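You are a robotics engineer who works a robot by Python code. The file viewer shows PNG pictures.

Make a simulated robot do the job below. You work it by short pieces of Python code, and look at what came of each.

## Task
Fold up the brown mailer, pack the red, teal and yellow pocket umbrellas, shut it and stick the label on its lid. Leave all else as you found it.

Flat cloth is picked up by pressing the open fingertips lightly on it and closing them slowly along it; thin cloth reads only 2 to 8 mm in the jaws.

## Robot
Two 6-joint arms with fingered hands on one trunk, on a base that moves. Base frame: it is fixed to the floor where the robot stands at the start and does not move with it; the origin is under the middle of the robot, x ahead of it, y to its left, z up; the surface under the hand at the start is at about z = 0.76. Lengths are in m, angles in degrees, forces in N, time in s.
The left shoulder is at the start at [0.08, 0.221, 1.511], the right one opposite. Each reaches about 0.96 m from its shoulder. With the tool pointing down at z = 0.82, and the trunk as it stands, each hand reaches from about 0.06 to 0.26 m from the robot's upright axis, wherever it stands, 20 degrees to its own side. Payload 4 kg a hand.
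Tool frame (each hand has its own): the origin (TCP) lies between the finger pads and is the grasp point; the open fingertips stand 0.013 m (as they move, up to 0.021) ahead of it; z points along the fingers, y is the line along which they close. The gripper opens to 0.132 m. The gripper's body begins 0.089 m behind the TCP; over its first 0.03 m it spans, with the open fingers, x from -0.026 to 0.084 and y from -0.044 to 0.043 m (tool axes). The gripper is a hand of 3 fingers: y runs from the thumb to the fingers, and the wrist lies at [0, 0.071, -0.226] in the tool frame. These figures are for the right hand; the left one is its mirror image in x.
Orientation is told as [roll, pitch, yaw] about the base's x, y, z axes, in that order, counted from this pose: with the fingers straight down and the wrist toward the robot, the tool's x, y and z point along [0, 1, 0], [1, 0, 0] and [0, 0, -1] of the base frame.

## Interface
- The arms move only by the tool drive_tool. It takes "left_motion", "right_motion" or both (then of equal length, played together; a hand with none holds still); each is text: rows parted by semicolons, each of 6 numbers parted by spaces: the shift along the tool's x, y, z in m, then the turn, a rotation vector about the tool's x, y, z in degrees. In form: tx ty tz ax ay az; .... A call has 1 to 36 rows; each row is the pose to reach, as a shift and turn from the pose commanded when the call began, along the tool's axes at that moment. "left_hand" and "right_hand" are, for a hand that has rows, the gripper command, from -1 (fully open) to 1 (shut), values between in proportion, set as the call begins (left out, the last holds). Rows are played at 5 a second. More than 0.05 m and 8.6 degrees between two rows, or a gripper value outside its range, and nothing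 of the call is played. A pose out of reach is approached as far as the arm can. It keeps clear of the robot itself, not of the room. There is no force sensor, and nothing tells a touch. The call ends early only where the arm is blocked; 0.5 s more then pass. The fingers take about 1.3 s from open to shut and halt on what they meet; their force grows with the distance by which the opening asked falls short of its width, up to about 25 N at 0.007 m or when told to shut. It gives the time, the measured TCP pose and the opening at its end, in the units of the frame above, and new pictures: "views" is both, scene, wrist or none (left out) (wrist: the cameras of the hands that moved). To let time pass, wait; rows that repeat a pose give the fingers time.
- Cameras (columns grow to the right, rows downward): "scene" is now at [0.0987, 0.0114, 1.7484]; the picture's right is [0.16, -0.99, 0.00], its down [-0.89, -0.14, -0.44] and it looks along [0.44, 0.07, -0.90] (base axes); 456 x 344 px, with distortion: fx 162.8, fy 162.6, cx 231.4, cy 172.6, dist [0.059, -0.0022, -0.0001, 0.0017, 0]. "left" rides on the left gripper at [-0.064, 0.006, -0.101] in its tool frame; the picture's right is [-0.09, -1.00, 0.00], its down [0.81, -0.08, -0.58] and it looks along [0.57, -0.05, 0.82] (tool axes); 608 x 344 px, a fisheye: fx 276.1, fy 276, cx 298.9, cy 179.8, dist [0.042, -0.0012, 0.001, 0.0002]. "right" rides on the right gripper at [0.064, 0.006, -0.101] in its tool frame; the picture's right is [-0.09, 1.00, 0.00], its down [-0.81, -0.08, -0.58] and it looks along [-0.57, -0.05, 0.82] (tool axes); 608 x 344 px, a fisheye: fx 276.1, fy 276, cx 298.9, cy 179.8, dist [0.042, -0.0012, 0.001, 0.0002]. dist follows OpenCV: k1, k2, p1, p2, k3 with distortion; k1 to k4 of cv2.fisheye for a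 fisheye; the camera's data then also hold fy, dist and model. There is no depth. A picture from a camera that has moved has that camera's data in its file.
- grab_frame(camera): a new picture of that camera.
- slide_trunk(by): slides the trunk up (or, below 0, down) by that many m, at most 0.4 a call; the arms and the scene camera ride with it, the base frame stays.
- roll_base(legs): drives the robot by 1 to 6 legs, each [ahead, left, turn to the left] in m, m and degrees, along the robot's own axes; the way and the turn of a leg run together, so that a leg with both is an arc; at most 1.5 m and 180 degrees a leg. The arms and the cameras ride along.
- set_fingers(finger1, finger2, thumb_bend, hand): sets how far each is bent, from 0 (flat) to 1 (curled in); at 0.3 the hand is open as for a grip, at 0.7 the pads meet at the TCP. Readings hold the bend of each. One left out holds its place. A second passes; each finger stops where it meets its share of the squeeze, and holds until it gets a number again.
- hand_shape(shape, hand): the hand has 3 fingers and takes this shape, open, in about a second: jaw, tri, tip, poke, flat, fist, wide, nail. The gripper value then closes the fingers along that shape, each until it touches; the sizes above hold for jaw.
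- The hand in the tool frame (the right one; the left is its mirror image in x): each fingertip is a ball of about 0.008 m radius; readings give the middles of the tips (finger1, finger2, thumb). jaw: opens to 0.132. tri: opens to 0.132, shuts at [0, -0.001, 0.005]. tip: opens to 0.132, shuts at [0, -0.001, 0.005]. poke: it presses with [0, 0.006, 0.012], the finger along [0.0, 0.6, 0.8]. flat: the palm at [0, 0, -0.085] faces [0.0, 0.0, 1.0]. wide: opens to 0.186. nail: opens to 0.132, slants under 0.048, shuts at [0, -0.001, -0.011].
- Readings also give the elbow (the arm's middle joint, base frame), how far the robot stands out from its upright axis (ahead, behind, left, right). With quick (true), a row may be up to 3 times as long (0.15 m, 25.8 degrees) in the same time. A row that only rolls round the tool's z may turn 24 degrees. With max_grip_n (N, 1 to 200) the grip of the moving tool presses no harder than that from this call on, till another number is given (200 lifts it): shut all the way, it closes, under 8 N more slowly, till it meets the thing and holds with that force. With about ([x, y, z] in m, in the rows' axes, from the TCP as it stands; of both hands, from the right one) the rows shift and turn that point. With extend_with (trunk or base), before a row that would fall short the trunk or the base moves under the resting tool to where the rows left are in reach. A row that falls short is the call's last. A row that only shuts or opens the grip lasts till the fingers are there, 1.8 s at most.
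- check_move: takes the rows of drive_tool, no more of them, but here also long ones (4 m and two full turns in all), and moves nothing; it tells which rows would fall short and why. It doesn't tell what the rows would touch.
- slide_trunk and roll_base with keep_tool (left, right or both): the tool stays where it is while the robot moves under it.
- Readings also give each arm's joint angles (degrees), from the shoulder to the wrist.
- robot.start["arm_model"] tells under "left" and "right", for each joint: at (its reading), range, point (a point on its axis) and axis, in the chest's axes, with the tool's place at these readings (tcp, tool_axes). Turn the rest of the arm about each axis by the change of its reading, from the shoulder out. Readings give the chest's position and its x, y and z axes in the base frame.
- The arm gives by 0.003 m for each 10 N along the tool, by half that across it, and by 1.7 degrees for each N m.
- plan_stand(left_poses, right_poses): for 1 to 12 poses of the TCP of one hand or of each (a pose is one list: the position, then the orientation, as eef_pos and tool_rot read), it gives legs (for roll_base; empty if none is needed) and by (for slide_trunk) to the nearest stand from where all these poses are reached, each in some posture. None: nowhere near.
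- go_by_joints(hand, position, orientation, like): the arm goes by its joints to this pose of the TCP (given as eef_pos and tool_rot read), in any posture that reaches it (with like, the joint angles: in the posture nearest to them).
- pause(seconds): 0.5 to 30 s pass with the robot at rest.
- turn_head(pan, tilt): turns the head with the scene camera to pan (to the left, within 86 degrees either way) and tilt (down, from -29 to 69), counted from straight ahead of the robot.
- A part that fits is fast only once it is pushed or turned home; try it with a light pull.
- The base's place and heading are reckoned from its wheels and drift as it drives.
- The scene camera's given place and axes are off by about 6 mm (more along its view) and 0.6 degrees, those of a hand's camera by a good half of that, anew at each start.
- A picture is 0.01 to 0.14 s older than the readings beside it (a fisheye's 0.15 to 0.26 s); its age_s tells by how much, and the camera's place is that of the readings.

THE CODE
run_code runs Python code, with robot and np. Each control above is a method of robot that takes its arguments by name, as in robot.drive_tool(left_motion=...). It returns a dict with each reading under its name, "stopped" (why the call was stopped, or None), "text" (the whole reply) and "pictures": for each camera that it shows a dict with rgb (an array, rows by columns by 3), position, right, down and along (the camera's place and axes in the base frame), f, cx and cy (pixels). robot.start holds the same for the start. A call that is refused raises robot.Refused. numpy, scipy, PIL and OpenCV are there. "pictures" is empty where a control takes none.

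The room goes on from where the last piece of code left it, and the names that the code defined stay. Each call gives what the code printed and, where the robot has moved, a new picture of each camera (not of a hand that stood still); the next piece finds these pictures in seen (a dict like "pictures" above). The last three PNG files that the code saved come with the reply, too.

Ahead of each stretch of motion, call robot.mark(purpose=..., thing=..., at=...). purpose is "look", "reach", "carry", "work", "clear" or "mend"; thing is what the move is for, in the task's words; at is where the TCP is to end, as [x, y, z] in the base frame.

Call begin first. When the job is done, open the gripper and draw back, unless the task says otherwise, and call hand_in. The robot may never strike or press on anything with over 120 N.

Request:
begin()

```text
The code runs in /workdir/runs/start0.
time: 0.0
left_eef_pos: [0.3563, 0.5063, 0.8576]
left_tool_rot: [0.0, -0.1, -0.1]
left_finger_gap: 0.1318
left_shape: jaw
left_bend: [0.3, 0.3, 0.3]
left_fingertips: [[-0.0116, 0.0743, 0.0053], [0.0118, 0.0736, 0.0048], [0.0003, -0.0747, 0.0034]]
left_joint angles: [39.5, 11.1, 0.0, 74.1, -26.9, -115.2, -44.6]
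left_elbow: [0.1607, 0.2893, 1.1521]
right_eef_pos: [0.5584, -0.2098, 0.8579]
right_tool_rot: [0.0, 0.1, 0.0]
right_finger_gap: 0.1321
right_shape: jaw
right_bend: [0.3, 0.3, 0.3]
right_fingertips: [[0.0126, 0.0735, 0.0052], [-0.0113, 0.0738, 0.0054], [0.0003, -0.0753, 0.0043]]
right_joint angles: [-1.1, 31.0, 0.0, 44.1, 0.8, -115.0, 1.2]
right_elbow: [0.3068, -0.2167, 1.2092]
trunk travel left (down, up): [-0.764, 0.076]
robot x, y, heading: [0.0001, -0.0029, 0.0]
stands out: [0.685, 0.29, 0.562, 0.293]
chest position: [0.0031, 0.0003, 1.5115]
chest axes: [[1.0, 0.0, -0.0026], [0.0, 1.0, -0.0007], [0.0026, 0.0007, 1.0]]
head pan, tilt: [9.1, 63.6]
at 0 s; pictures: scene, right, left
```

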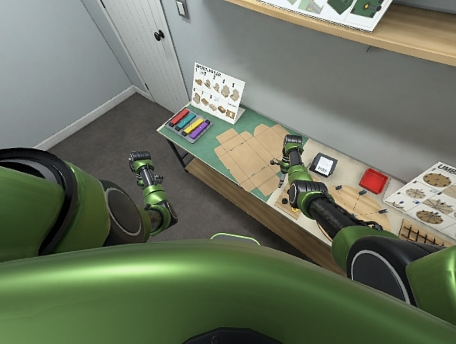

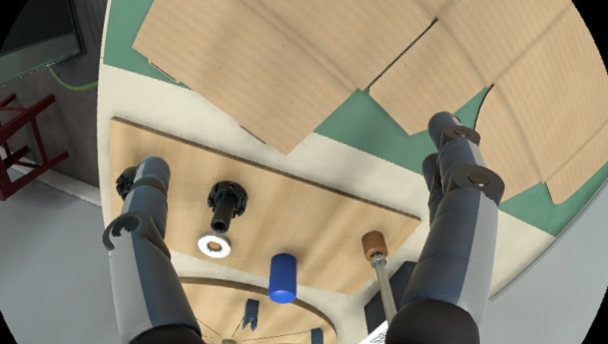

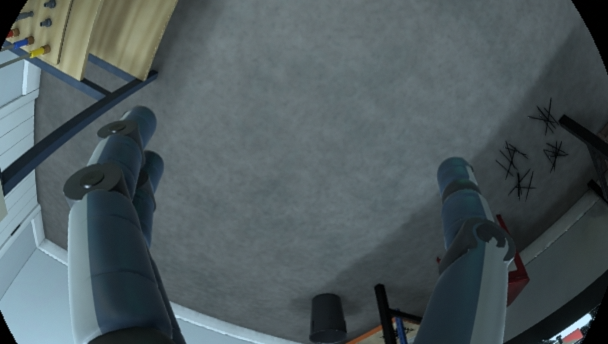

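```python
import numpy as np, cv2, json
from PIL import Image
s=robot.start
for k,v in s.items():
    if k in('pictures','text'): continue
    print(k, v)
for c,p in s['pictures'].items():
    print(c,{k:(v if k!='rgb' else v.shape) for k,v in p.items()})
def up(p,name,box=None,sc=3):
    im=p['rgb'] if isinstance(p,dict) else p
    if box is not None:
        x0,y0,x1,y1=box; im=im[y0:y1,x0:x1]
    im=cv2.resize(im,None,fx=sc,fy=sc,interpolation=cv2.INTER_CUBIC)
    Image.fromarray(im).save(name)
up(s['pictures']['scene'],'a.png',(140,40,456,280),5)
print([m for m in dir(robot) if not m.startswith('_')])
```

```text
stopped None
time 0.0
left_eef_pos [0.3563, 0.5063, 0.8576]
left_tool_rot [0.0, -0.1, -0.1]
left_finger_gap 0.1318
left_shape jaw
left_bend [0.3, 0.3, 0.3]
left_fingertips [[-0.0116, 0.0743, 0.0053], [0.0118, 0.0736, 0.0048], [0.0003, -0.0747, 0.0034]]
left_joint angles [39.5, 11.1, 0.0, 74.1, -26.9, -115.2, -44.6]
left_elbow [0.1607, 0.2893, 1.1521]
right_eef_pos [0.5584, -0.2098, 0.8579]
right_tool_rot [0.0, 0.1, 0.0]
right_finger_gap 0.1321
right_shape jaw
right_bend [0.3, 0.3, 0.3]
right_fingertips [[0.0126, 0.0735, 0.0052], [-0.0113, 0.0738, 0.0054], [0.0003, -0.0753, 0.0043]]
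right_joint angles [-1.1, 31.0, 0.0, 44.1, 0.8, -115.0, 1.2]
right_elbow [0.3068, -0.2167, 1.2092]
trunk travel left (down, up) [-0.764, 0.076]
robot x, y, heading [0.0001, -0.0029, 0.0]
stands out [0.685, 0.29, 0.562, 0.293]
chest position [0.0031, 0.0003, 1.5115]
chest axes [[1.0, 0.0, -0.0026], [0.0, 1.0, -0.0007], [0.0026, 0.0007, 1.0]]
head pan, tilt [9.1, 63.6]
arm_model {'left': {'at': [39.52, 11.06, 0.0, 74.08, -26.85, -115.2, -44.58], 'range': [[-107.0, 107.0], [-66.0, 124.0], [0.0, 0.0], [2.0, 147.0], [-164.0, 164.0], [-115.0, 115.0], [-172.0, 172.0]], 'point': [[0.0759, 0.2197, 0.1041], [0.0761, 0.2198, 0.0005], [0.0931, 0.2336, -0.1099], [0.1613, 0.2895, -0.36], [0.243, 0.3569, -0.4068], [0.4218, 0.5044, -0.426], [0.3772, 0.5045, -0.4799]], 'axis': [[-0.0026, -0.0007, 1.0], [0.6364, -0.7714, 0.0011], [0.0, 0.0, 0.0], [0.6364, -0.7714, 0.0011], [-0.7688, -0.6341, 0.0823], [0.5394, -0.7123, -0.4491], [0.6381, -0.0023, 0.7699]], 'slides': [False, False, False, False, False, False, False], 'tcp': [0.3525, 0.5049, -0.652], 'tool_axes': [[0.0014, 1.0, 0.0018], [1.0, -0.0014, 0.0061], [0.0061, 0.0017, -1.0]]}, 'right': {'at': [-1.11, 31.02, 0.0, 44.12, 0.8, -115.05, 1.19], 'range': [[-107.0, 107.0], [-66.0, 124.0], [0.0, 0.0], [2.0, 147.0], [-164.0, 164.0], [-115.0, 115.0], [-172.0, 172.0]], 'point': [[0.0759, -0.2219, 0.1038], [0.0761, -0.2219, 0.0002], [0.1344, -0.2207, -0.0961], [0.3026, -0.2173, -0.301], [0.3988, -0.2154, -0.3655], [0.6238, -0.2109, -0.4246], [0.579, -0.2109, -0.4784]], 'axis': [[0.0026, 0.0007, -1.0], [0.0194, -0.9998, -0.0006], [0.0, 0.0, 0.0], [0.0194, -0.9998, -0.0006], [0.967, 0.019, -0.2539], [0.0159, -0.9998, -0.0141], [-0.6396, 0.0006, -0.7687]], 'slides': [False, False, False, False, False, False, False], 'tcp': [0.554, -0.2108, -0.6505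], 'tool_axes': [[0.0, 1.0, 0.0008], [1.0, -0.0001, 0.0041], [0.0041, 0.0008, -1.0]]}}
scene {'position': array([0.0987, 0.0114, 1.7484]), 'right': array([ 1.577e-01, -9.875e-01,  3.000e-04]), 'down': array([-0.8855, -0.1415, -0.4425]), 'along': array([ 0.437 ,  0.0695, -0.8968]), 'f': 162.8, 'cx': 231.4, 'cy': 172.6, 'fy': 162.6, 'dist': array([ 0.059 , -0.0022, -0.0001,  0.0017,  0.    ]), 'model': 'radial', 'age_s': 0.129, 'rgb': (344, 456, 3)}
right {'position': array([ 0.566 , -0.1453,  0.9602]), 'right': array([ 0.9958, -0.0917, -0.0016]), 'down': array([-0.0742, -0.814 ,  0.5761]), 'along': array([-0.0541, -0.5735, -0.8174]), 'f': 276.1, 'cx': 298.9, 'cy': 179.8, 'fy': 276.0, 'dist': array([ 0.042 , -0.0012,  0.001 ,  0.0002]), 'model': 'fisheye', 'age_s': 0.234, 'rgb': (344, 608, 3)}
left {'position': array([0.3632, 0.4393, 0.9561]), 'right': array([-0.9956, -0.0936, -0.0012]), 'down': array([-0.0772,  0.8145,  0.575 ]), 'along': array([-0.0528,  0.5725, -0.8182]), 'f': 276.1, 'cx': 298.9, 'cy': 179.8, 'fy': 276.0, 'dist': array([ 0.042 , -0.0012,  0.001 ,  0.0002]), 'model': 'fisheye', 'age_s': 0.213, 'rgb': (344, 608, 3)}
['Refused', 'start']
at 0 s; pictures: a.png
```

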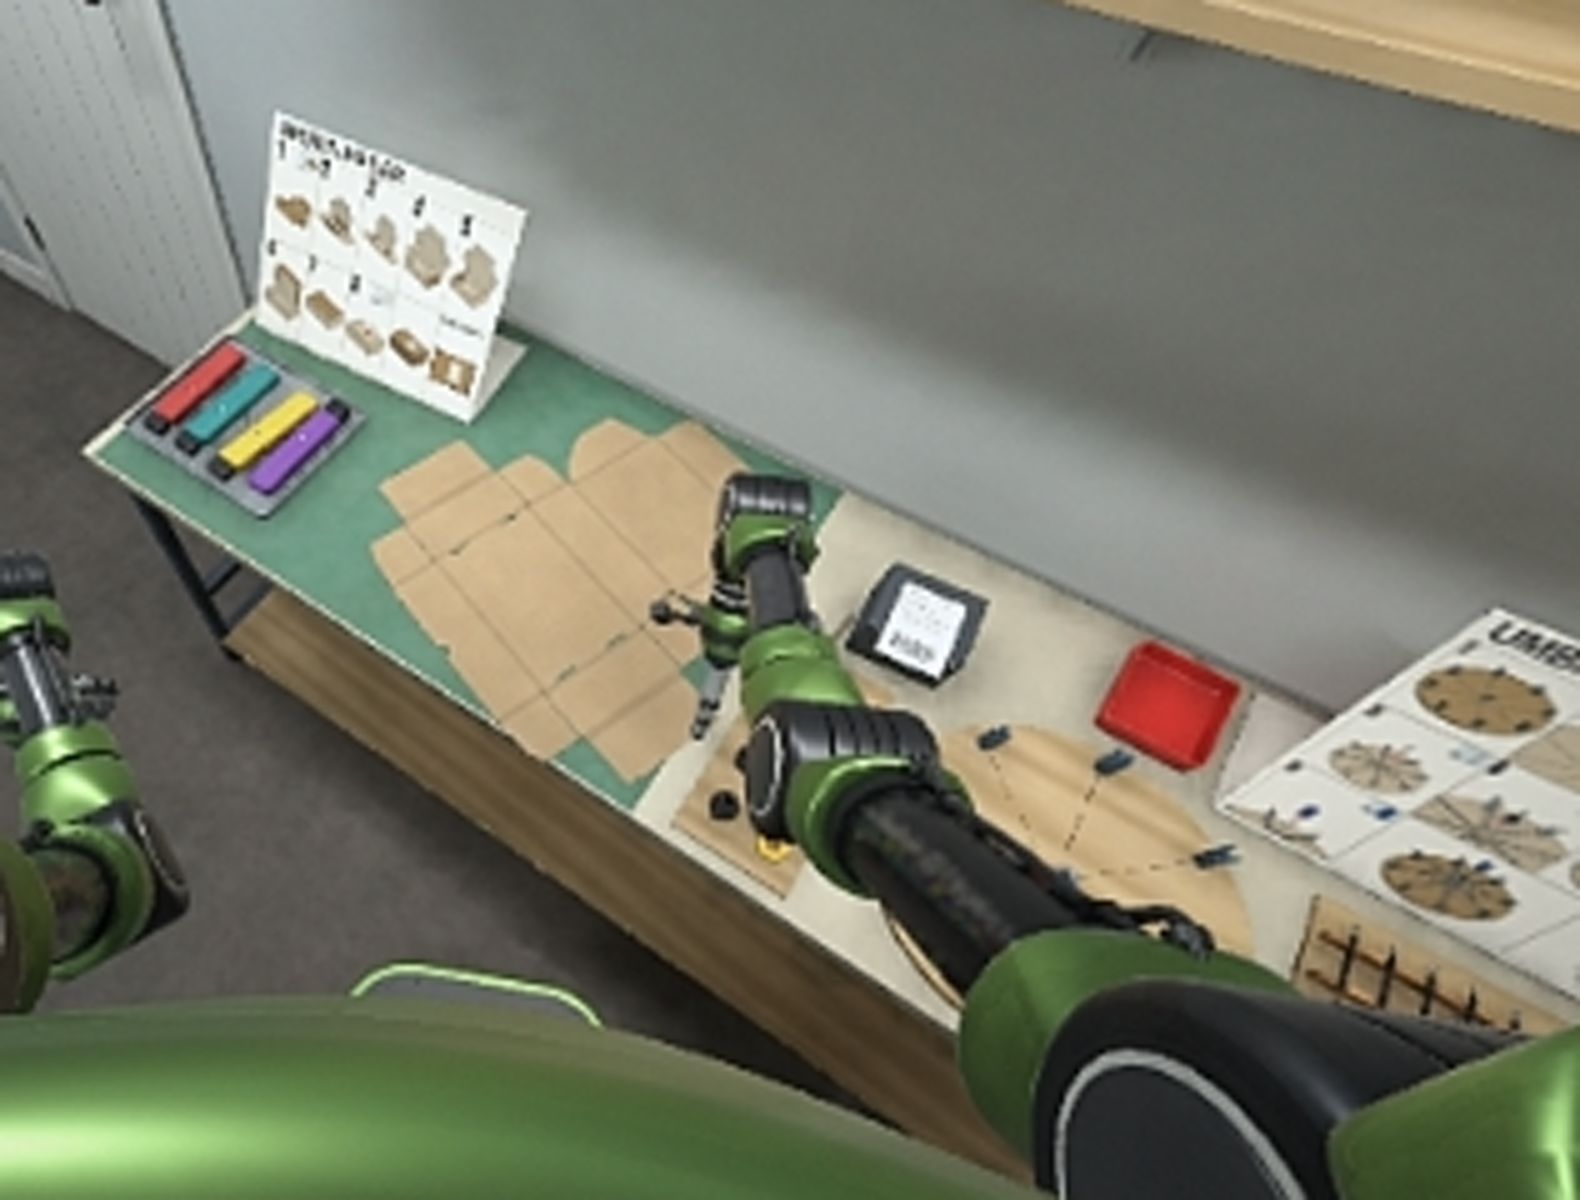

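```python
from scipy.spatial.transform import Rotation as Rot
def camR(p): 
    R=np.stack([p['right'],p['down'],p['along']],1)
    U,_,Vt=np.linalg.svd(R); return U@Vt
def Kof(p): return np.array([[p['f'],0,p['cx']],[0,p.get('fy',p['f']),p['cy']],[0,0,1.]])
def proj(p,P):
    P=np.asarray(P,float); sh=P.shape[:-1]
    X=(P.reshape(-1,3)-p['position'])@camR(p)
    d=p['dist']
    if p['model']=='fisheye':
        r=np.hypot(X[:,0],X[:,1]); th=np.arctan2(r,X[:,2])
        thd=th*(1+d[0]*th**2+d[1]*th**4+d[2]*th**6+d[3]*th**8)
        sc=thd/np.maximum(r,1e-9); x=X[:,0]*sc; y=X[:,1]*sc
    else:
        z=np.where(X[:,2]>1e-3,X[:,2],1e-3)
        a=X[:,0]/z;b=X[:,1]/z;r2=a*a+b*b
        k=1+d[0]*r2+d[1]*r2**2+d[4]*r2**3
        x=a*k+2*d[2]*a*b+d[3]*(r2+2*a*a); y=b*k+d[2]*(r2+2*b*b)+2*d[3]*a*b
        x=np.where(r2>6,1e3,x)
    return np.stack([x*p['f']+p['cx'],y*p['fy']+p['cy']],-1).reshape(sh+(2,))
def ray(p,uv):
    uv=np.asarray(uv,float).reshape(-1,1,2)
    if p['model']=='fisheye':
        x=(uv[:,0,0]-p['cx'])/p['f']; y=(uv[:,0,1]-p['cy'])/p['fy']; thd=np.hypot(x,y); th=thd.copy(); d=p['dist']
        for _ in range(20): th=thd/(1+d[0]*th**2+d[1]*th**4+d[2]*th**6+d[3]*th**8)
        s_=np.sin(th)/np.maximum(thd,1e-9); v=np.stack([x*s_,y*s_,np.cos(th)],1)
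    else:
        n=cv2.undistortPoints(uv,Kof(p),np.array(p['dist'])).reshape(-1,2)
        v=np.c_[n,np.ones(len(n))]; v/=np.linalg.norm(v,axis=1)[:,None]
    return v@camR(p).T
def onz(p,uv,z=0.76):
    v=ray(p,uv); t=(z-p['position'][2])/v[:,2]
    return p['position']+v*t[:,None]
def tri(obs):
    A=np.zeros((3,3));b=np.zeros(3)
    for p,uv in obs:
        v=ray(p,uv)[0]; M=np.eye(3)-np.outer(v,v); A+=M; b+=M@p['position']
    X=np.linalg.solve(A,b)
    return X,[np.round(proj(p,X)-np.array(uv),1) for p,uv in obs]
def ortho(p,o,eu,ev,w,h,res=0.001):
    # picture of plane: pixel (i,j) -> o+eu*j*res+ev*i*res
    j,i=np.meshgrid(np.arange(int(w/res)),np.arange(int(h/res)))
    P=np.asarray(o)+j[...,None]*res*np.asarray(eu)+i[...,None]*res*np.asarray(ev)
    uv=proj(p,P).astype(np.float32)
    return cv2.remap(p['rgb'],uv[...,0],uv[...,1],cv2.INTER_CUBIC)
def save(im,name): Image.fromarray(im).save(name)
sc0=s['pictures']['scene']; r0=s['pictures']['right']; l0=s['pictures']['left']
def A2uv(x,y,box=(140,40),sc=5): return ((x+.5)/sc-.5+box[0],(y+.5)/sc-.5+box[1])
for n,q in dict(tableFL=(82,452),edge=(635,815),edge2=(950,1025),back=(845,490),backL=(255,312)).items():
    print(n,onz(sc0,A2uv(*q)).round(3))
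im=ortho(sc0,[1.35,0.7,0.76],[0,-1,0],[-1,0,0],1.5,1.25,0.001)
save(im,'a.png')
im=ortho(r0,[1.0,0.2,0.76],[0,-1,0],[-1,0,0],0.8,0.8,0.0007)
save(im,'b.png')
```

```text
tableFL [[0.848 0.715 0.76 ]]
edge [[ 0.41  -0.159  0.76 ]]
edge2 [[ 0.234 -0.505  0.76 ]]
back [[ 0.958 -0.432  0.76 ]]
backL [[1.185 0.535 0.76 ]]
at 0 s; pictures: a.png, b.png
```

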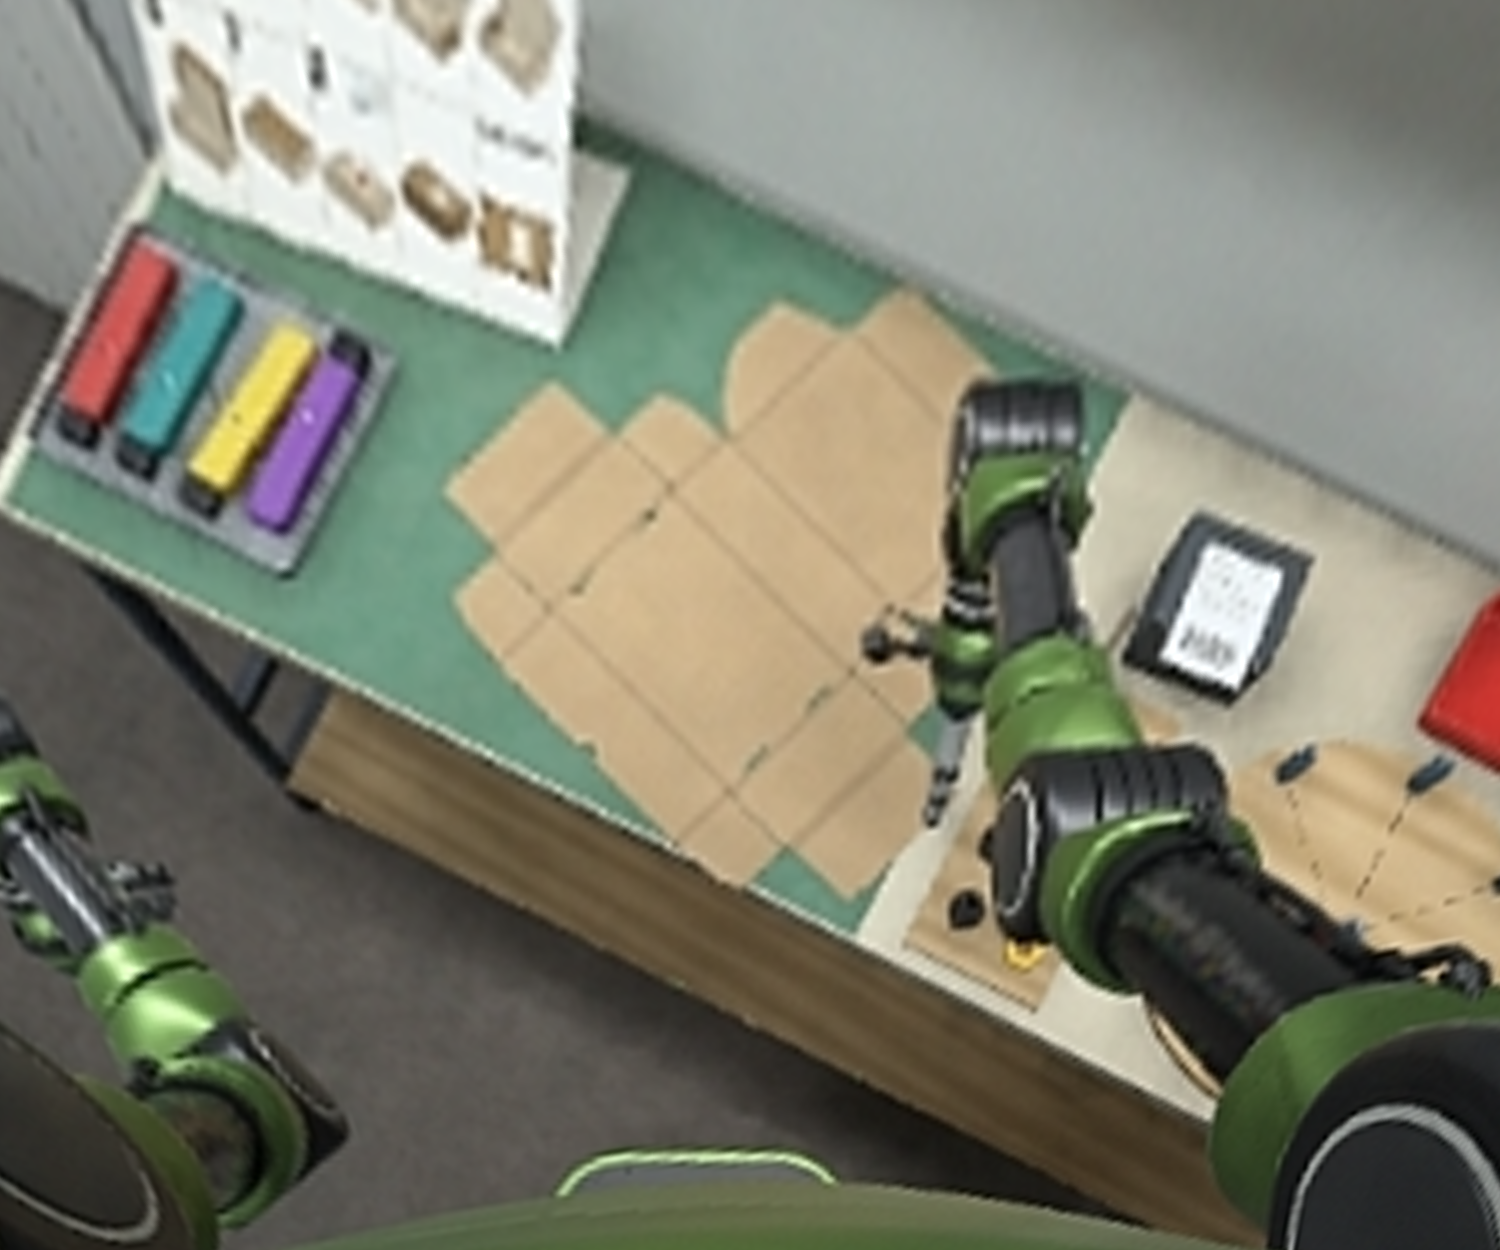

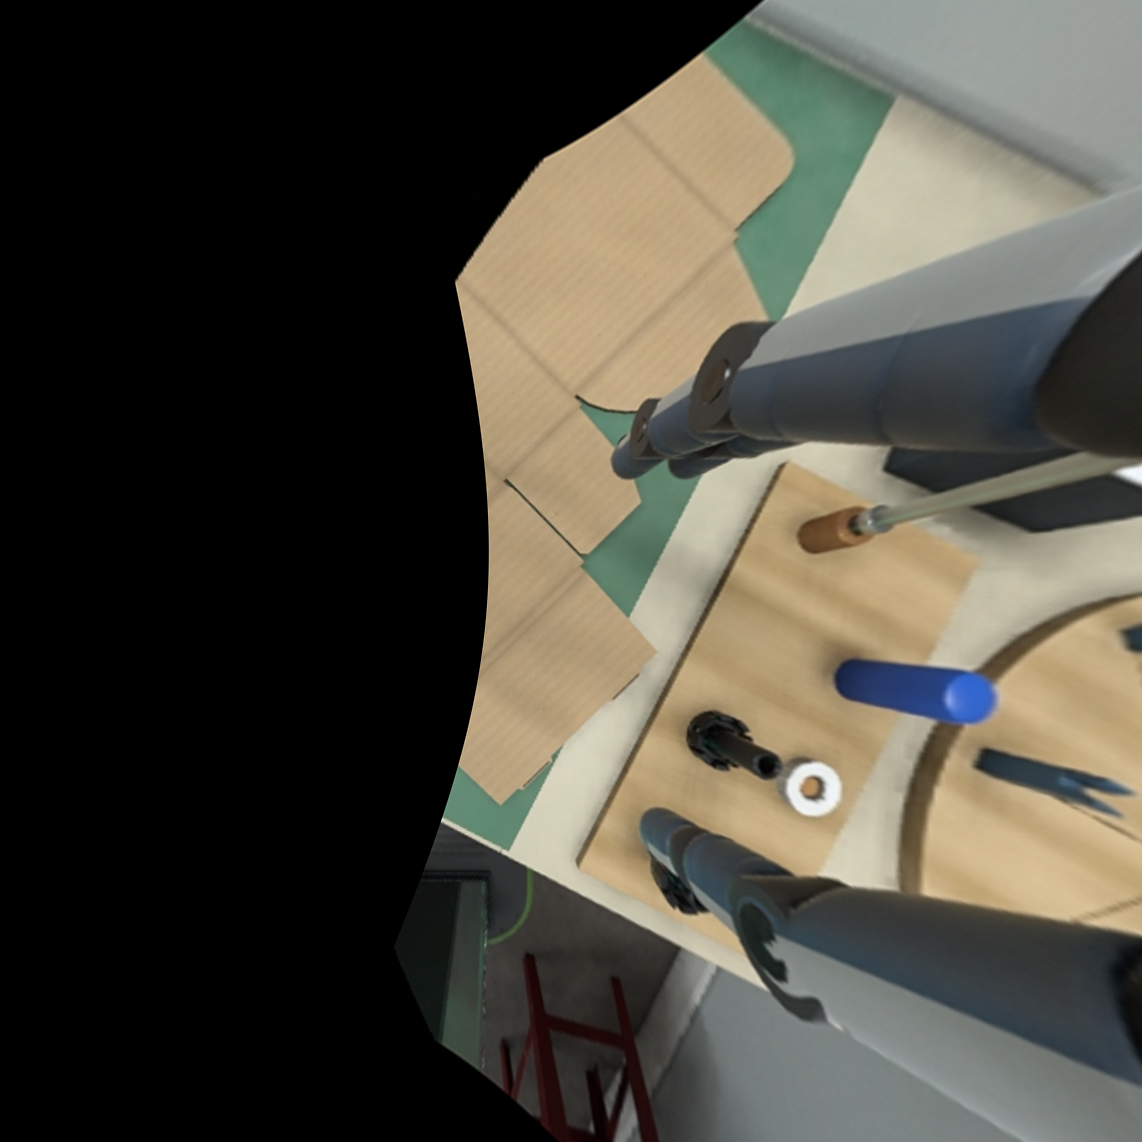

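```python
AM=s['arm_model']
R0=np.array([[0,1,0],[1,0,0],[0,0,-1.]]).T
def rpy2R(r): return Rot.from_euler('xyz',r,degrees=True).as_matrix()@R0
def R2rpy(R): return Rot.from_matrix(R@R0.T).as_euler('xyz',degrees=True)
def rv(ax,deg): 
    ax=np.asarray(ax,float); return Rot.from_rotvec(ax/np.linalg.norm(ax)*np.radians(deg)).as_matrix()
def orth(R):
    U,_,Vt=np.linalg.svd(R); return U@Vt
JI=[0,1,3,4,5,6]
def fk(h,q,full=False):
    m=AM[h]; R=np.eye(3); t=np.zeros(3); pts=[];axs=[]
    for i in JI:
        a=np.array(m['axis'][i]); p=np.array(m['point'][i])
        pts.append(R@p+t); axs.append(R@a)
        Ri=rv(a,q[i]-m['at'][i]); t=t+R@(p-Ri@p); R=R@Ri
    P=R@np.array(m['tcp'])+t; Rt=R@orth(np.array(m['tool_axes']).T)
    return (P,Rt,np.array(pts),np.array(axs)) if full else (P,Rt)
def ik(h,P,R,q0,it=60):
    q=np.array(q0,float); rg=np.array(AM[h]['range'])
    for _ in range(it):
        p,r,pts,axs=fk(h,q,True)
        e=np.r_[P-p,0.3*Rot.from_matrix(R@r.T).as_rotvec()]
        if np.linalg.norm(e)<1e-4: break
        J=np.r_[np.cross(axs,p-pts).T,0.3*axs.T]
        dq=np.linalg.solve(J.T@J+1e-4*np.eye(6),J.T@e)
        dq=np.degrees(dq); dq*=min(1,25/np.abs(dq).max())
        q[JI]+=dq; q=np.clip(q,rg[:,0],rg[:,1])
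    return q,np.linalg.norm(e)
for h in('left','right'):
    P,R,pts,axs=fk(h,[0,0,0,0,0,0,0],True); print(h,P.round(3),R.round(2),pts.round(3),axs.round(2),sep='\n')
    P,R,pts,axs=fk(h,AM[h]['at'],True)
    print('in tool',((pts-P)@R).round(3)[3:],(axs@R).round(3)[3:])
print(s['text'])
up(sc0,'a.png',(185,55,255,130),14)
up(r0,'b.png',None,3)
```

```text
left
[ 0.169  0.22  -0.934]
[[-0.    0.76  0.64]
 [ 1.   -0.    0.  ]
 [ 0.    0.64 -0.76]]
[[ 0.076  0.22   0.104]
 [ 0.076  0.22   0.001]
 [ 0.115  0.22  -0.374]
 [ 0.077  0.22  -0.484]
 [ 0.078  0.22  -0.716]
 [ 0.078  0.22  -0.786]]
[[-0. -0.  1.]
 [ 0. -1. -0.]
 [ 0. -1. -0.]
 [-0. -0.  1.]
 [ 0. -1. -0.]
 [-0. -0.  1.]]
in tool [[-0.148 -0.108 -0.246]
 [-0.     0.071 -0.226]
 [-0.     0.026 -0.172]] [[-0.635 -0.767 -0.088]
 [-0.712  0.538  0.451]
 [-0.     0.643 -0.766]]
right
[ 0.169 -0.221 -0.935]
[[-0.    0.76  0.64]
 [ 1.   -0.    0.  ]
 [ 0.    0.64 -0.76]]
[[ 0.076 -0.222  0.104]
 [ 0.076 -0.222  0.   ]
 [ 0.115 -0.222 -0.375]
 [ 0.077 -0.222 -0.484]
 [ 0.078 -0.221 -0.717]
 [ 0.078 -0.221 -0.787]]
[[ 0.  0. -1.]
 [ 0. -1. -0.]
 [ 0. -1. -0.]
 [ 0.  0. -1.]
 [ 0. -1. -0.]
 [ 0.  0. -1.]]
in tool [[-0.004 -0.154 -0.286]
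 [ 0.     0.071 -0.226]
 [ 0.     0.026 -0.172]] [[ 0.019  0.966  0.258]
 [-1.     0.016  0.013]
 [-0.    -0.643  0.766]]
time: 0.0
left_eef_pos: [0.3563, 0.5063, 0.8576]
left_tool_rot: [0.0, -0.1, -0.1]
left_finger_gap: 0.1318
left_shape: jaw
left_bend: [0.3, 0.3, 0.3]
left_fingertips: [[-0.0116, 0.0743, 0.0053], [0.0118, 0.0736, 0.0048], [0.0003, -0.0747, 0.0034]]
left_joint angles: [39.5, 11.1, 0.0, 74.1, -26.9, -115.2, -44.6]
left_elbow: [0.1607, 0.2893, 1.1521]
right_eef_pos: [0.5584, -0.2098, 0.8579]
right_tool_rot: [0.0, 0.1, 0.0]
right_finger_gap: 0.1321
right_shape: jaw
right_bend: [0.3, 0.3, 0.3]
right_fingertips: [[0.0126, 0.0735, 0.0052], [-0.0113, 0.0738, 0.0054], [0.0003, -0.0753, 0.0043]]
right_joint angles: [-1.1, 31.0, 0.0, 44.1, 0.8, -115.0, 1.2]
right_elbow: [0.3068, -0.2167, 1.2092]
trunk travel left (down, up): [-0.764, 0.076]
robot x, y, heading: [0.0001, -0.0029, 0.0]
stands out: [0.685, 0.29, 0.562, 0.293]
chest position: [0.0031, 0.0003, 1.5115]
chest axes: [[1.0, 0.0, -0.0026], [0.0, 1.0, -0.0007], [0.0026, 0.0007, 1.0]]
head pan, tilt: [9.1, 63.6]
at 0 s; pictures: a.png, b.png
```

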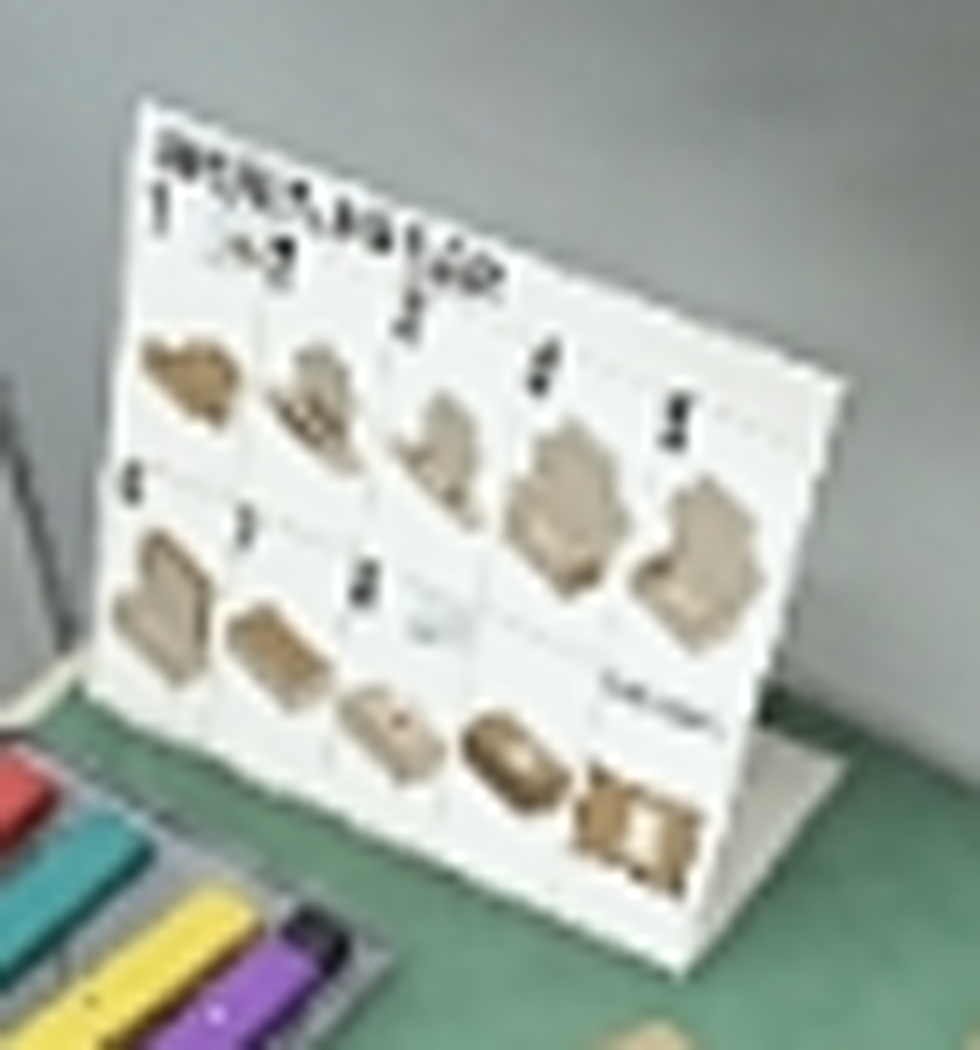

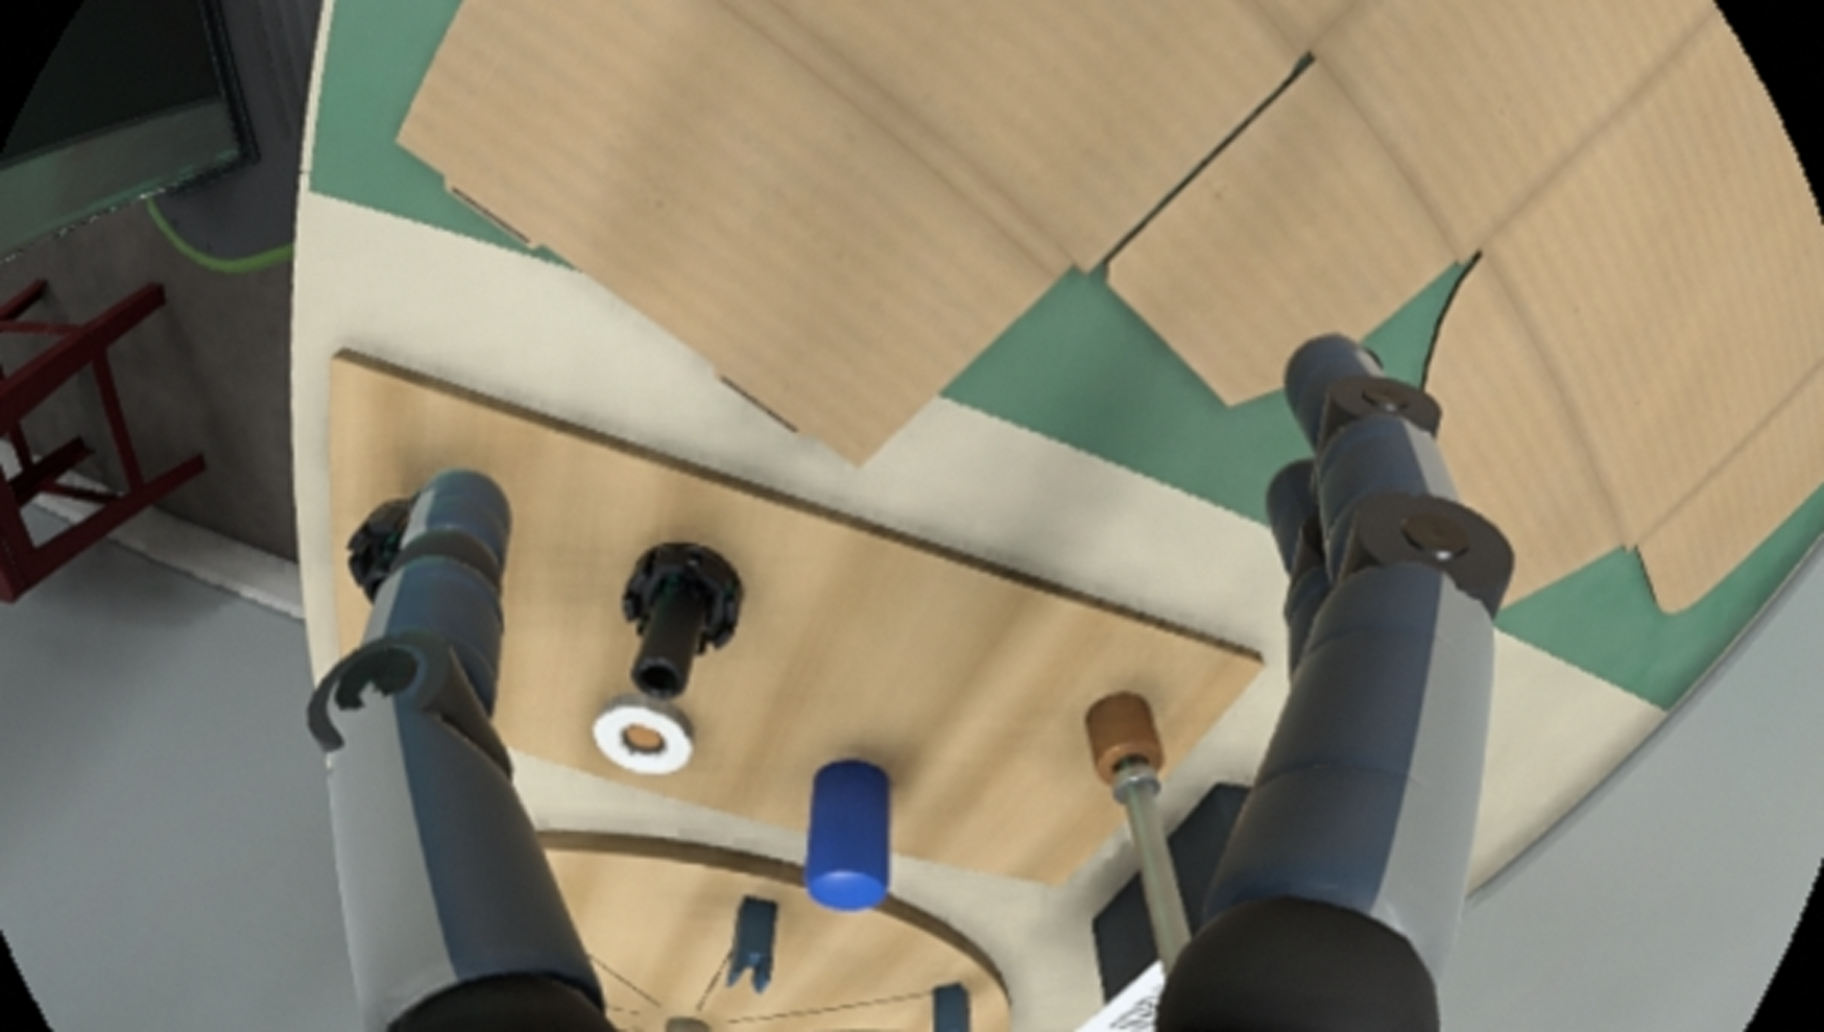

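```python
import itertools,time
# analytic-ish IK through seeds
def iks(h,P,R):
    out=[]
    az=np.degrees(np.arctan2(P[1]-(0.22 if h=='left' else -0.22),P[0]-0.076))*(1 if h=='left' else -1)
    for q5,q6,q7 in [(0,-80,0),(60,-70,100),(-60,-70,-100),(60,-70,-100),(-60,-70,100),(120,70,0),(-120,70,0),(120,70,100),(-120,70,-100),(120,70,-100),(-120,70,100)]:
        q,e=ik(h,P,R,[az,20,0,70,q5,q6,q7],40)
        if e<1e-3 and not any(np.abs(q-o).max()<3 for o in out): out.append(q)
    return out
t0=time.time()
for cz in (1.40,1.28):
  for x,y in ((0.36,-0.1),(0.5,0.0),(0.5,-0.2),(0.66,-0.15)):
    for yaw in (-135,-90,-45,0,45,90,135):
        o=iks('right',np.array([x,y,0.79-cz]),rpy2R([0,0,yaw]))
        print(cz,x,y,yaw,[list(q[JI].round().astype(int).tolist()) for q in o])
print(time.time()-t0)
```

```text
1.4 0.36 -0.1 -135 [[-17, -21, 114, 21, -58, 147], [-17, -21, 114, -159, 58, -33]]
1.4 0.36 -0.1 -90 [[-10, -14, 109, 39, -87, 101], [-10, -14, 109, -141, 87, -79]]
1.4 0.36 -0.1 -45 [[-12, -6, 101, 36, -115, 67], [-12, -6, 101, -144, 114, -113]]
1.4 0.36 -0.1 0 []
1.4 0.36 -0.1 45 []
1.4 0.36 -0.1 90 []
1.4 0.36 -0.1 135 [[-36, -14, 108, -39, -88, -99], [-36, -14, 108, 141, 88, 81]]
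1.4 0.5 0.0 -135 [[-25, 4, 89, 15, -57, 156]]
1.4 0.5 0.0 -90 [[-20, 11, 82, 38, -79, 107], [-20, 10, 82, -142, 79, -73]]
1.4 0.5 0.0 -45 [[-20, 20, 69, 37, -105, 70], [-20, 20, 69, -143, 105, -110]]
1.4 0.5 0.0 0 []
1.4 0.5 0.0 45 []
1.4 0.5 0.0 90 [[-35, 22, 66, -34, -110, -61], [-35, 22, 66, 146, 110, 119]]
1.4 0.5 0.0 135 [[-36, 12, 79, -39, -86, -98], [-36, 12, 79, 141, 86, 82]]
1.4 0.5 -0.2 -135 [[4, -1, 96, 31, -69, 126], [4, -1, 96, -149, 69, -54]]
1.4 0.5 -0.2 -90 [[7, 7, 87, 40, -97, 87], [7, 7, 87, -140, 97, -93]]
1.4 0.5 -0.2 -45 []
1.4 0.5 -0.2 0 []
1.4 0.5 -0.2 45 []
1.4 0.5 -0.2 90 [[-12, 8, 85, -40, -100, -83], [-12, 8, 85, 140, 100, 97]]
1.4 0.5 -0.2 135 [[-11, 0, 95, -34, -73, -120], [-11, 0, 95, 146, 73, 60]]
1.4 0.66 -0.15 -135 [[-2, 25, 60, 31, -58, 127], [-2, 25, 60, -149, 58, -53]]
1.4 0.66 -0.15 -90 [[0, 37, 40, 41, -81, 82], [0, 37, 40, -139, 81, -98]]
1.4 0.66 -0.15 -45 []
1.4 0.66 -0.15 0 []
1.4 0.66 -0.15 45 []
1.4 0.66 -0.15 90 [[-14, 43, 29, -39, -85, -68], [-14, 43, 29, 141, 85, 112]]
1.4 0.66 -0.15 135 [[-13, 28, 56, -37, -65, -112], [-13, 28, 56, 143, 65, 68]]
1.28 0.36 -0.1 -135 [[-17, -19, 132, 18, -78, 154], [-17, -19, 132, -162, 78, -26]]
1.28 0.36 -0.1 -90 [[-10, -12, 127, 40, -103, 114], [-10, -12, 127, -140, 103, -66]]
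1.28 0.36 -0.1 -45 []
1.28 0.36 -0.1 0 []
1.28 0.36 -0.1 45 []
1.28 0.36 -0.1 90 []
1.28 0.36 -0.1 135 [[-36, -11, 126, -41, -104, -113], [-36, -11, 126, 139, 104, 67]]
1.28 0.5 0.0 -135 [[-25, 7, 107, 13, -76, 161]]
1.28 0.5 0.0 -90 [[-20, 12, 99, 37, -95, 119], [-20, 12, 99, -143, 95, -61]]
1.28 0.5 0.0 -45 []
1.28 0.5 0.0 0 []
1.28 0.5 0.0 45 []
1.28 0.5 0.0 90 []
1.28 0.5 0.0 135 [[-36, 14, 97, -40, -101, -111], [-36, 14, 97, 140, 101, 69]]
1.28 0.5 -0.2 -135 [[4, 1, 113, 29, -87, 136], [4, 1, 113, -151, 87, -44]]
1.28 0.5 -0.2 -90 [[7, 9, 104, 43, -112, 101], [7, 9, 104, -137, 112, -79]]
1.28 0.5 -0.2 -45 []
1.28 0.5 -0.2 0 []
1.28 0.5 -0.2 45 []
1.28 0.5 -0.2 90 [[-12, 10, 103, -44, -115, -96], [-12, 10, 103, 136, 115, 84]]
1.28 0.5 -0.2 135 [[-11, 2, 112, -32, -90, -131], [-11, 2, 112, 148, 90, 49]]
1.28 0.66 -0.15 -135 [[-2, 25, 81, 27, -76, 138], [-2, 25, 81, -153, 76, -42]]
1.28 0.66 -0.15 -90 [[0, 34, 67, 40, -98, 97], [0, 34, 67, -140, 98, -83]]
1.28 0.66 -0.15 -45 []
1.28 0.66 -0.15 0 []
1.28 0.66 -0.15 45 []
1.28 0.66 -0.15 90 [[-14, 37, 61, -40, -105, -85], [-14, 37, 61, 140, 105, 95]]
1.28 0.66 -0.15 135 [[-13, 27, 77, -33, -82, -124], [-13, 27, 77, 147, 82, 56]]
18.554813861846924
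at 0 s; pictures: none, as the robot has not moved
```

```python
TH=-26.7
n_=np.array([np.cos(np.radians(TH)),np.sin(np.radians(TH)),0]); m_=np.array([-n_[1],n_[0],0])
def leg_to(cur,xy,th):
    d=np.array(xy)-np.array(cur[:2]); c,s_=np.cos(np.radians(cur[2])),np.sin(np.radians(cur[2]))
    d=np.array([c*d[0]+s_*d[1],-s_*d[0]+c*d[1]]); t=np.radians(th-cur[2])
    if abs(t)>1e-4:
        V=np.array([[np.sin(t)/t,-(1-np.cos(t))/t],[(1-np.cos(t))/t,np.sin(t)/t]]); d=np.linalg.solve(V,d)
    return [float(d[0]),float(d[1]),float(th-cur[2])]
tgt=0.047*n_+0.34*m_
leg=leg_to(s['robot x, y, heading'],tgt[:2],TH); print(tgt,leg)
robot.mark(purpose='reach',thing='brown mailer',at=[0.61,-0.16,0.858])
last=robot.roll_base(legs=[leg])
print(last['text'])
```

```text
[0.19475691 0.28262828 0.        ] [0.12459297411087866, 0.3256977455466499, -26.7]
time: 2.4
left_eef_pos: [0.7361, 0.5847, 0.8573]
left_tool_rot: [0.1, 0.0, -26.1]
left_finger_gap: 0.1318
left_shape: jaw
left_bend: [0.3, 0.3, 0.3]
left_fingertips: [[-0.0116, 0.0743, 0.0053], [0.0118, 0.0736, 0.0048], [0.0003, -0.0747, 0.0034]]
left_joint angles: [39.5, 11.0, 0.0, 74.1, -26.9, -115.3, -44.6]
left_elbow: [0.4692, 0.4772, 1.1506]
right_eef_pos: [0.6034, -0.1473, 0.8578]
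right_tool_rot: [-0.1, 0.1, -26.0]
right_finger_gap: 0.1321
right_shape: jaw
right_bend: [0.3, 0.3, 0.3]
right_fingertips: [[0.0126, 0.0735, 0.0052], [-0.0113, 0.0738, 0.0054], [0.0003, -0.0753, 0.0043]]
right_joint angles: [-1.1, 31.0, 0.0, 44.3, 0.8, -115.2, 1.2]
right_elbow: [0.3769, -0.0431, 1.208]
trunk travel left (down, up): [-0.764, 0.076]
robot x, y, heading: [0.1992, 0.2884, -25.9]
stands out: [0.684, 0.29, 0.56, 0.295]
chest position: [0.1978, 0.2839, 1.5117]
chest axes: [[0.899, -0.4379, -0.0016], [0.4379, 0.899, 0.001], [0.001, -0.0016, 1.0]]
head pan, tilt: [9.1, 63.6]
at 2 s; pictures: scene, right, left
```

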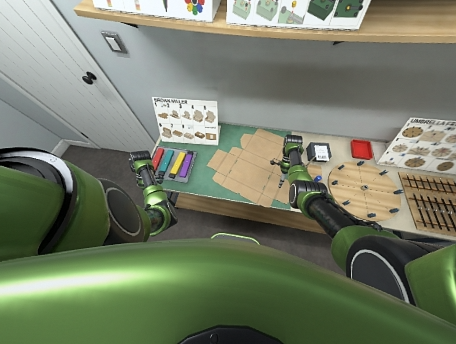

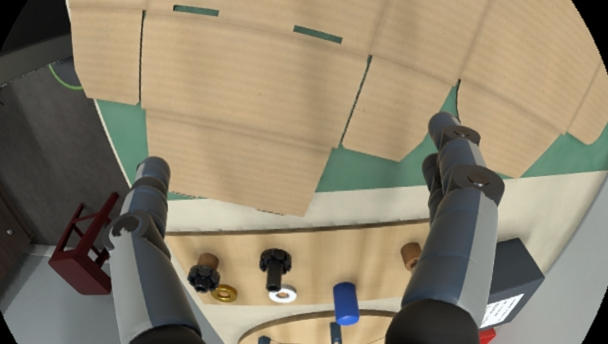

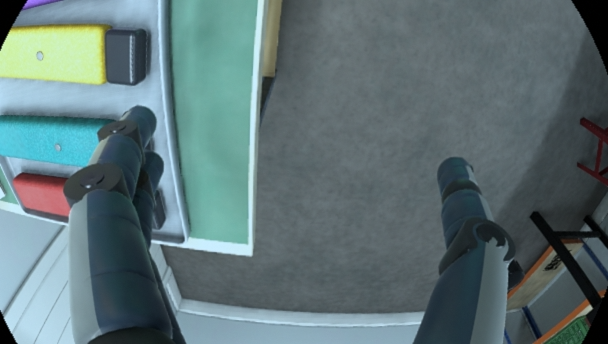

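```python
RW=np.stack([n_,m_,[0,0,1.]],1); OW=0.437*n_+0.34*m_
def toW(P): return (np.asarray(P,float)-OW)@RW
def toB(P): return np.asarray(P,float)@RW.T+OW
def picW(p):
    q=dict(p); q['position']=toW(p['position'])
    for k in('right','down','along'): q[k]=np.asarray(p[k])@RW
    return q
def grab(c): return picW(robot.grab_frame(camera=c)['pictures'][c])
def grabn(c,n=4):
    ps=[grab(c) for _ in range(n)]; p=ps[-1]; p['rgb']=np.mean([q['rgb'] for q in ps],0).round().astype(np.uint8); return p
def top(p,x0,x1,y0,y1,z=0.76,res=0.001,grid=0.05):
    im=ortho(p,[x1,y1,z],[0,-1,0],[-1,0,0],y1-y0,x1-x0,res).copy()
    if grid:
        for x in np.arange(np.ceil(x0/grid),x1/grid)*grid:
            i=int(round((x1-x)/res)); cv2.line(im,(0,i),(8,i),(255,0,0),1); cv2.putText(im,'%.2f'%x,(10,i+4),0,0.4,(255,0,0),1)
            for y in np.arange(np.ceil(y0/grid),y1/grid)*grid:
                cv2.circle(im,(int(round((y1-y)/res)),i),1,(255,0,0),-1)
        for y in np.arange(np.ceil(y0/grid),y1/grid)*grid:
            j=int(round((y1-y)/res)); cv2.putText(im,'%.2f'%y,(j-14,12),0,0.4,(255,0,0),1)
    return im
sc1=grabn('scene'); r1=grabn('right'); l1=grabn('left')
sc0=picW(s['pictures']['scene']); r0=picW(s['pictures']['right'])
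save(top(sc1,-0.1,0.7,-0.65,0.75),'a.png')
save(top(r1,-0.05,0.65,-0.6,0.0,res=0.0006),'b.png')
up(sc1,'c.png',(60,0,456,240),4)
```

```text
at 2 s; pictures: a.png, b.png, c.png
```

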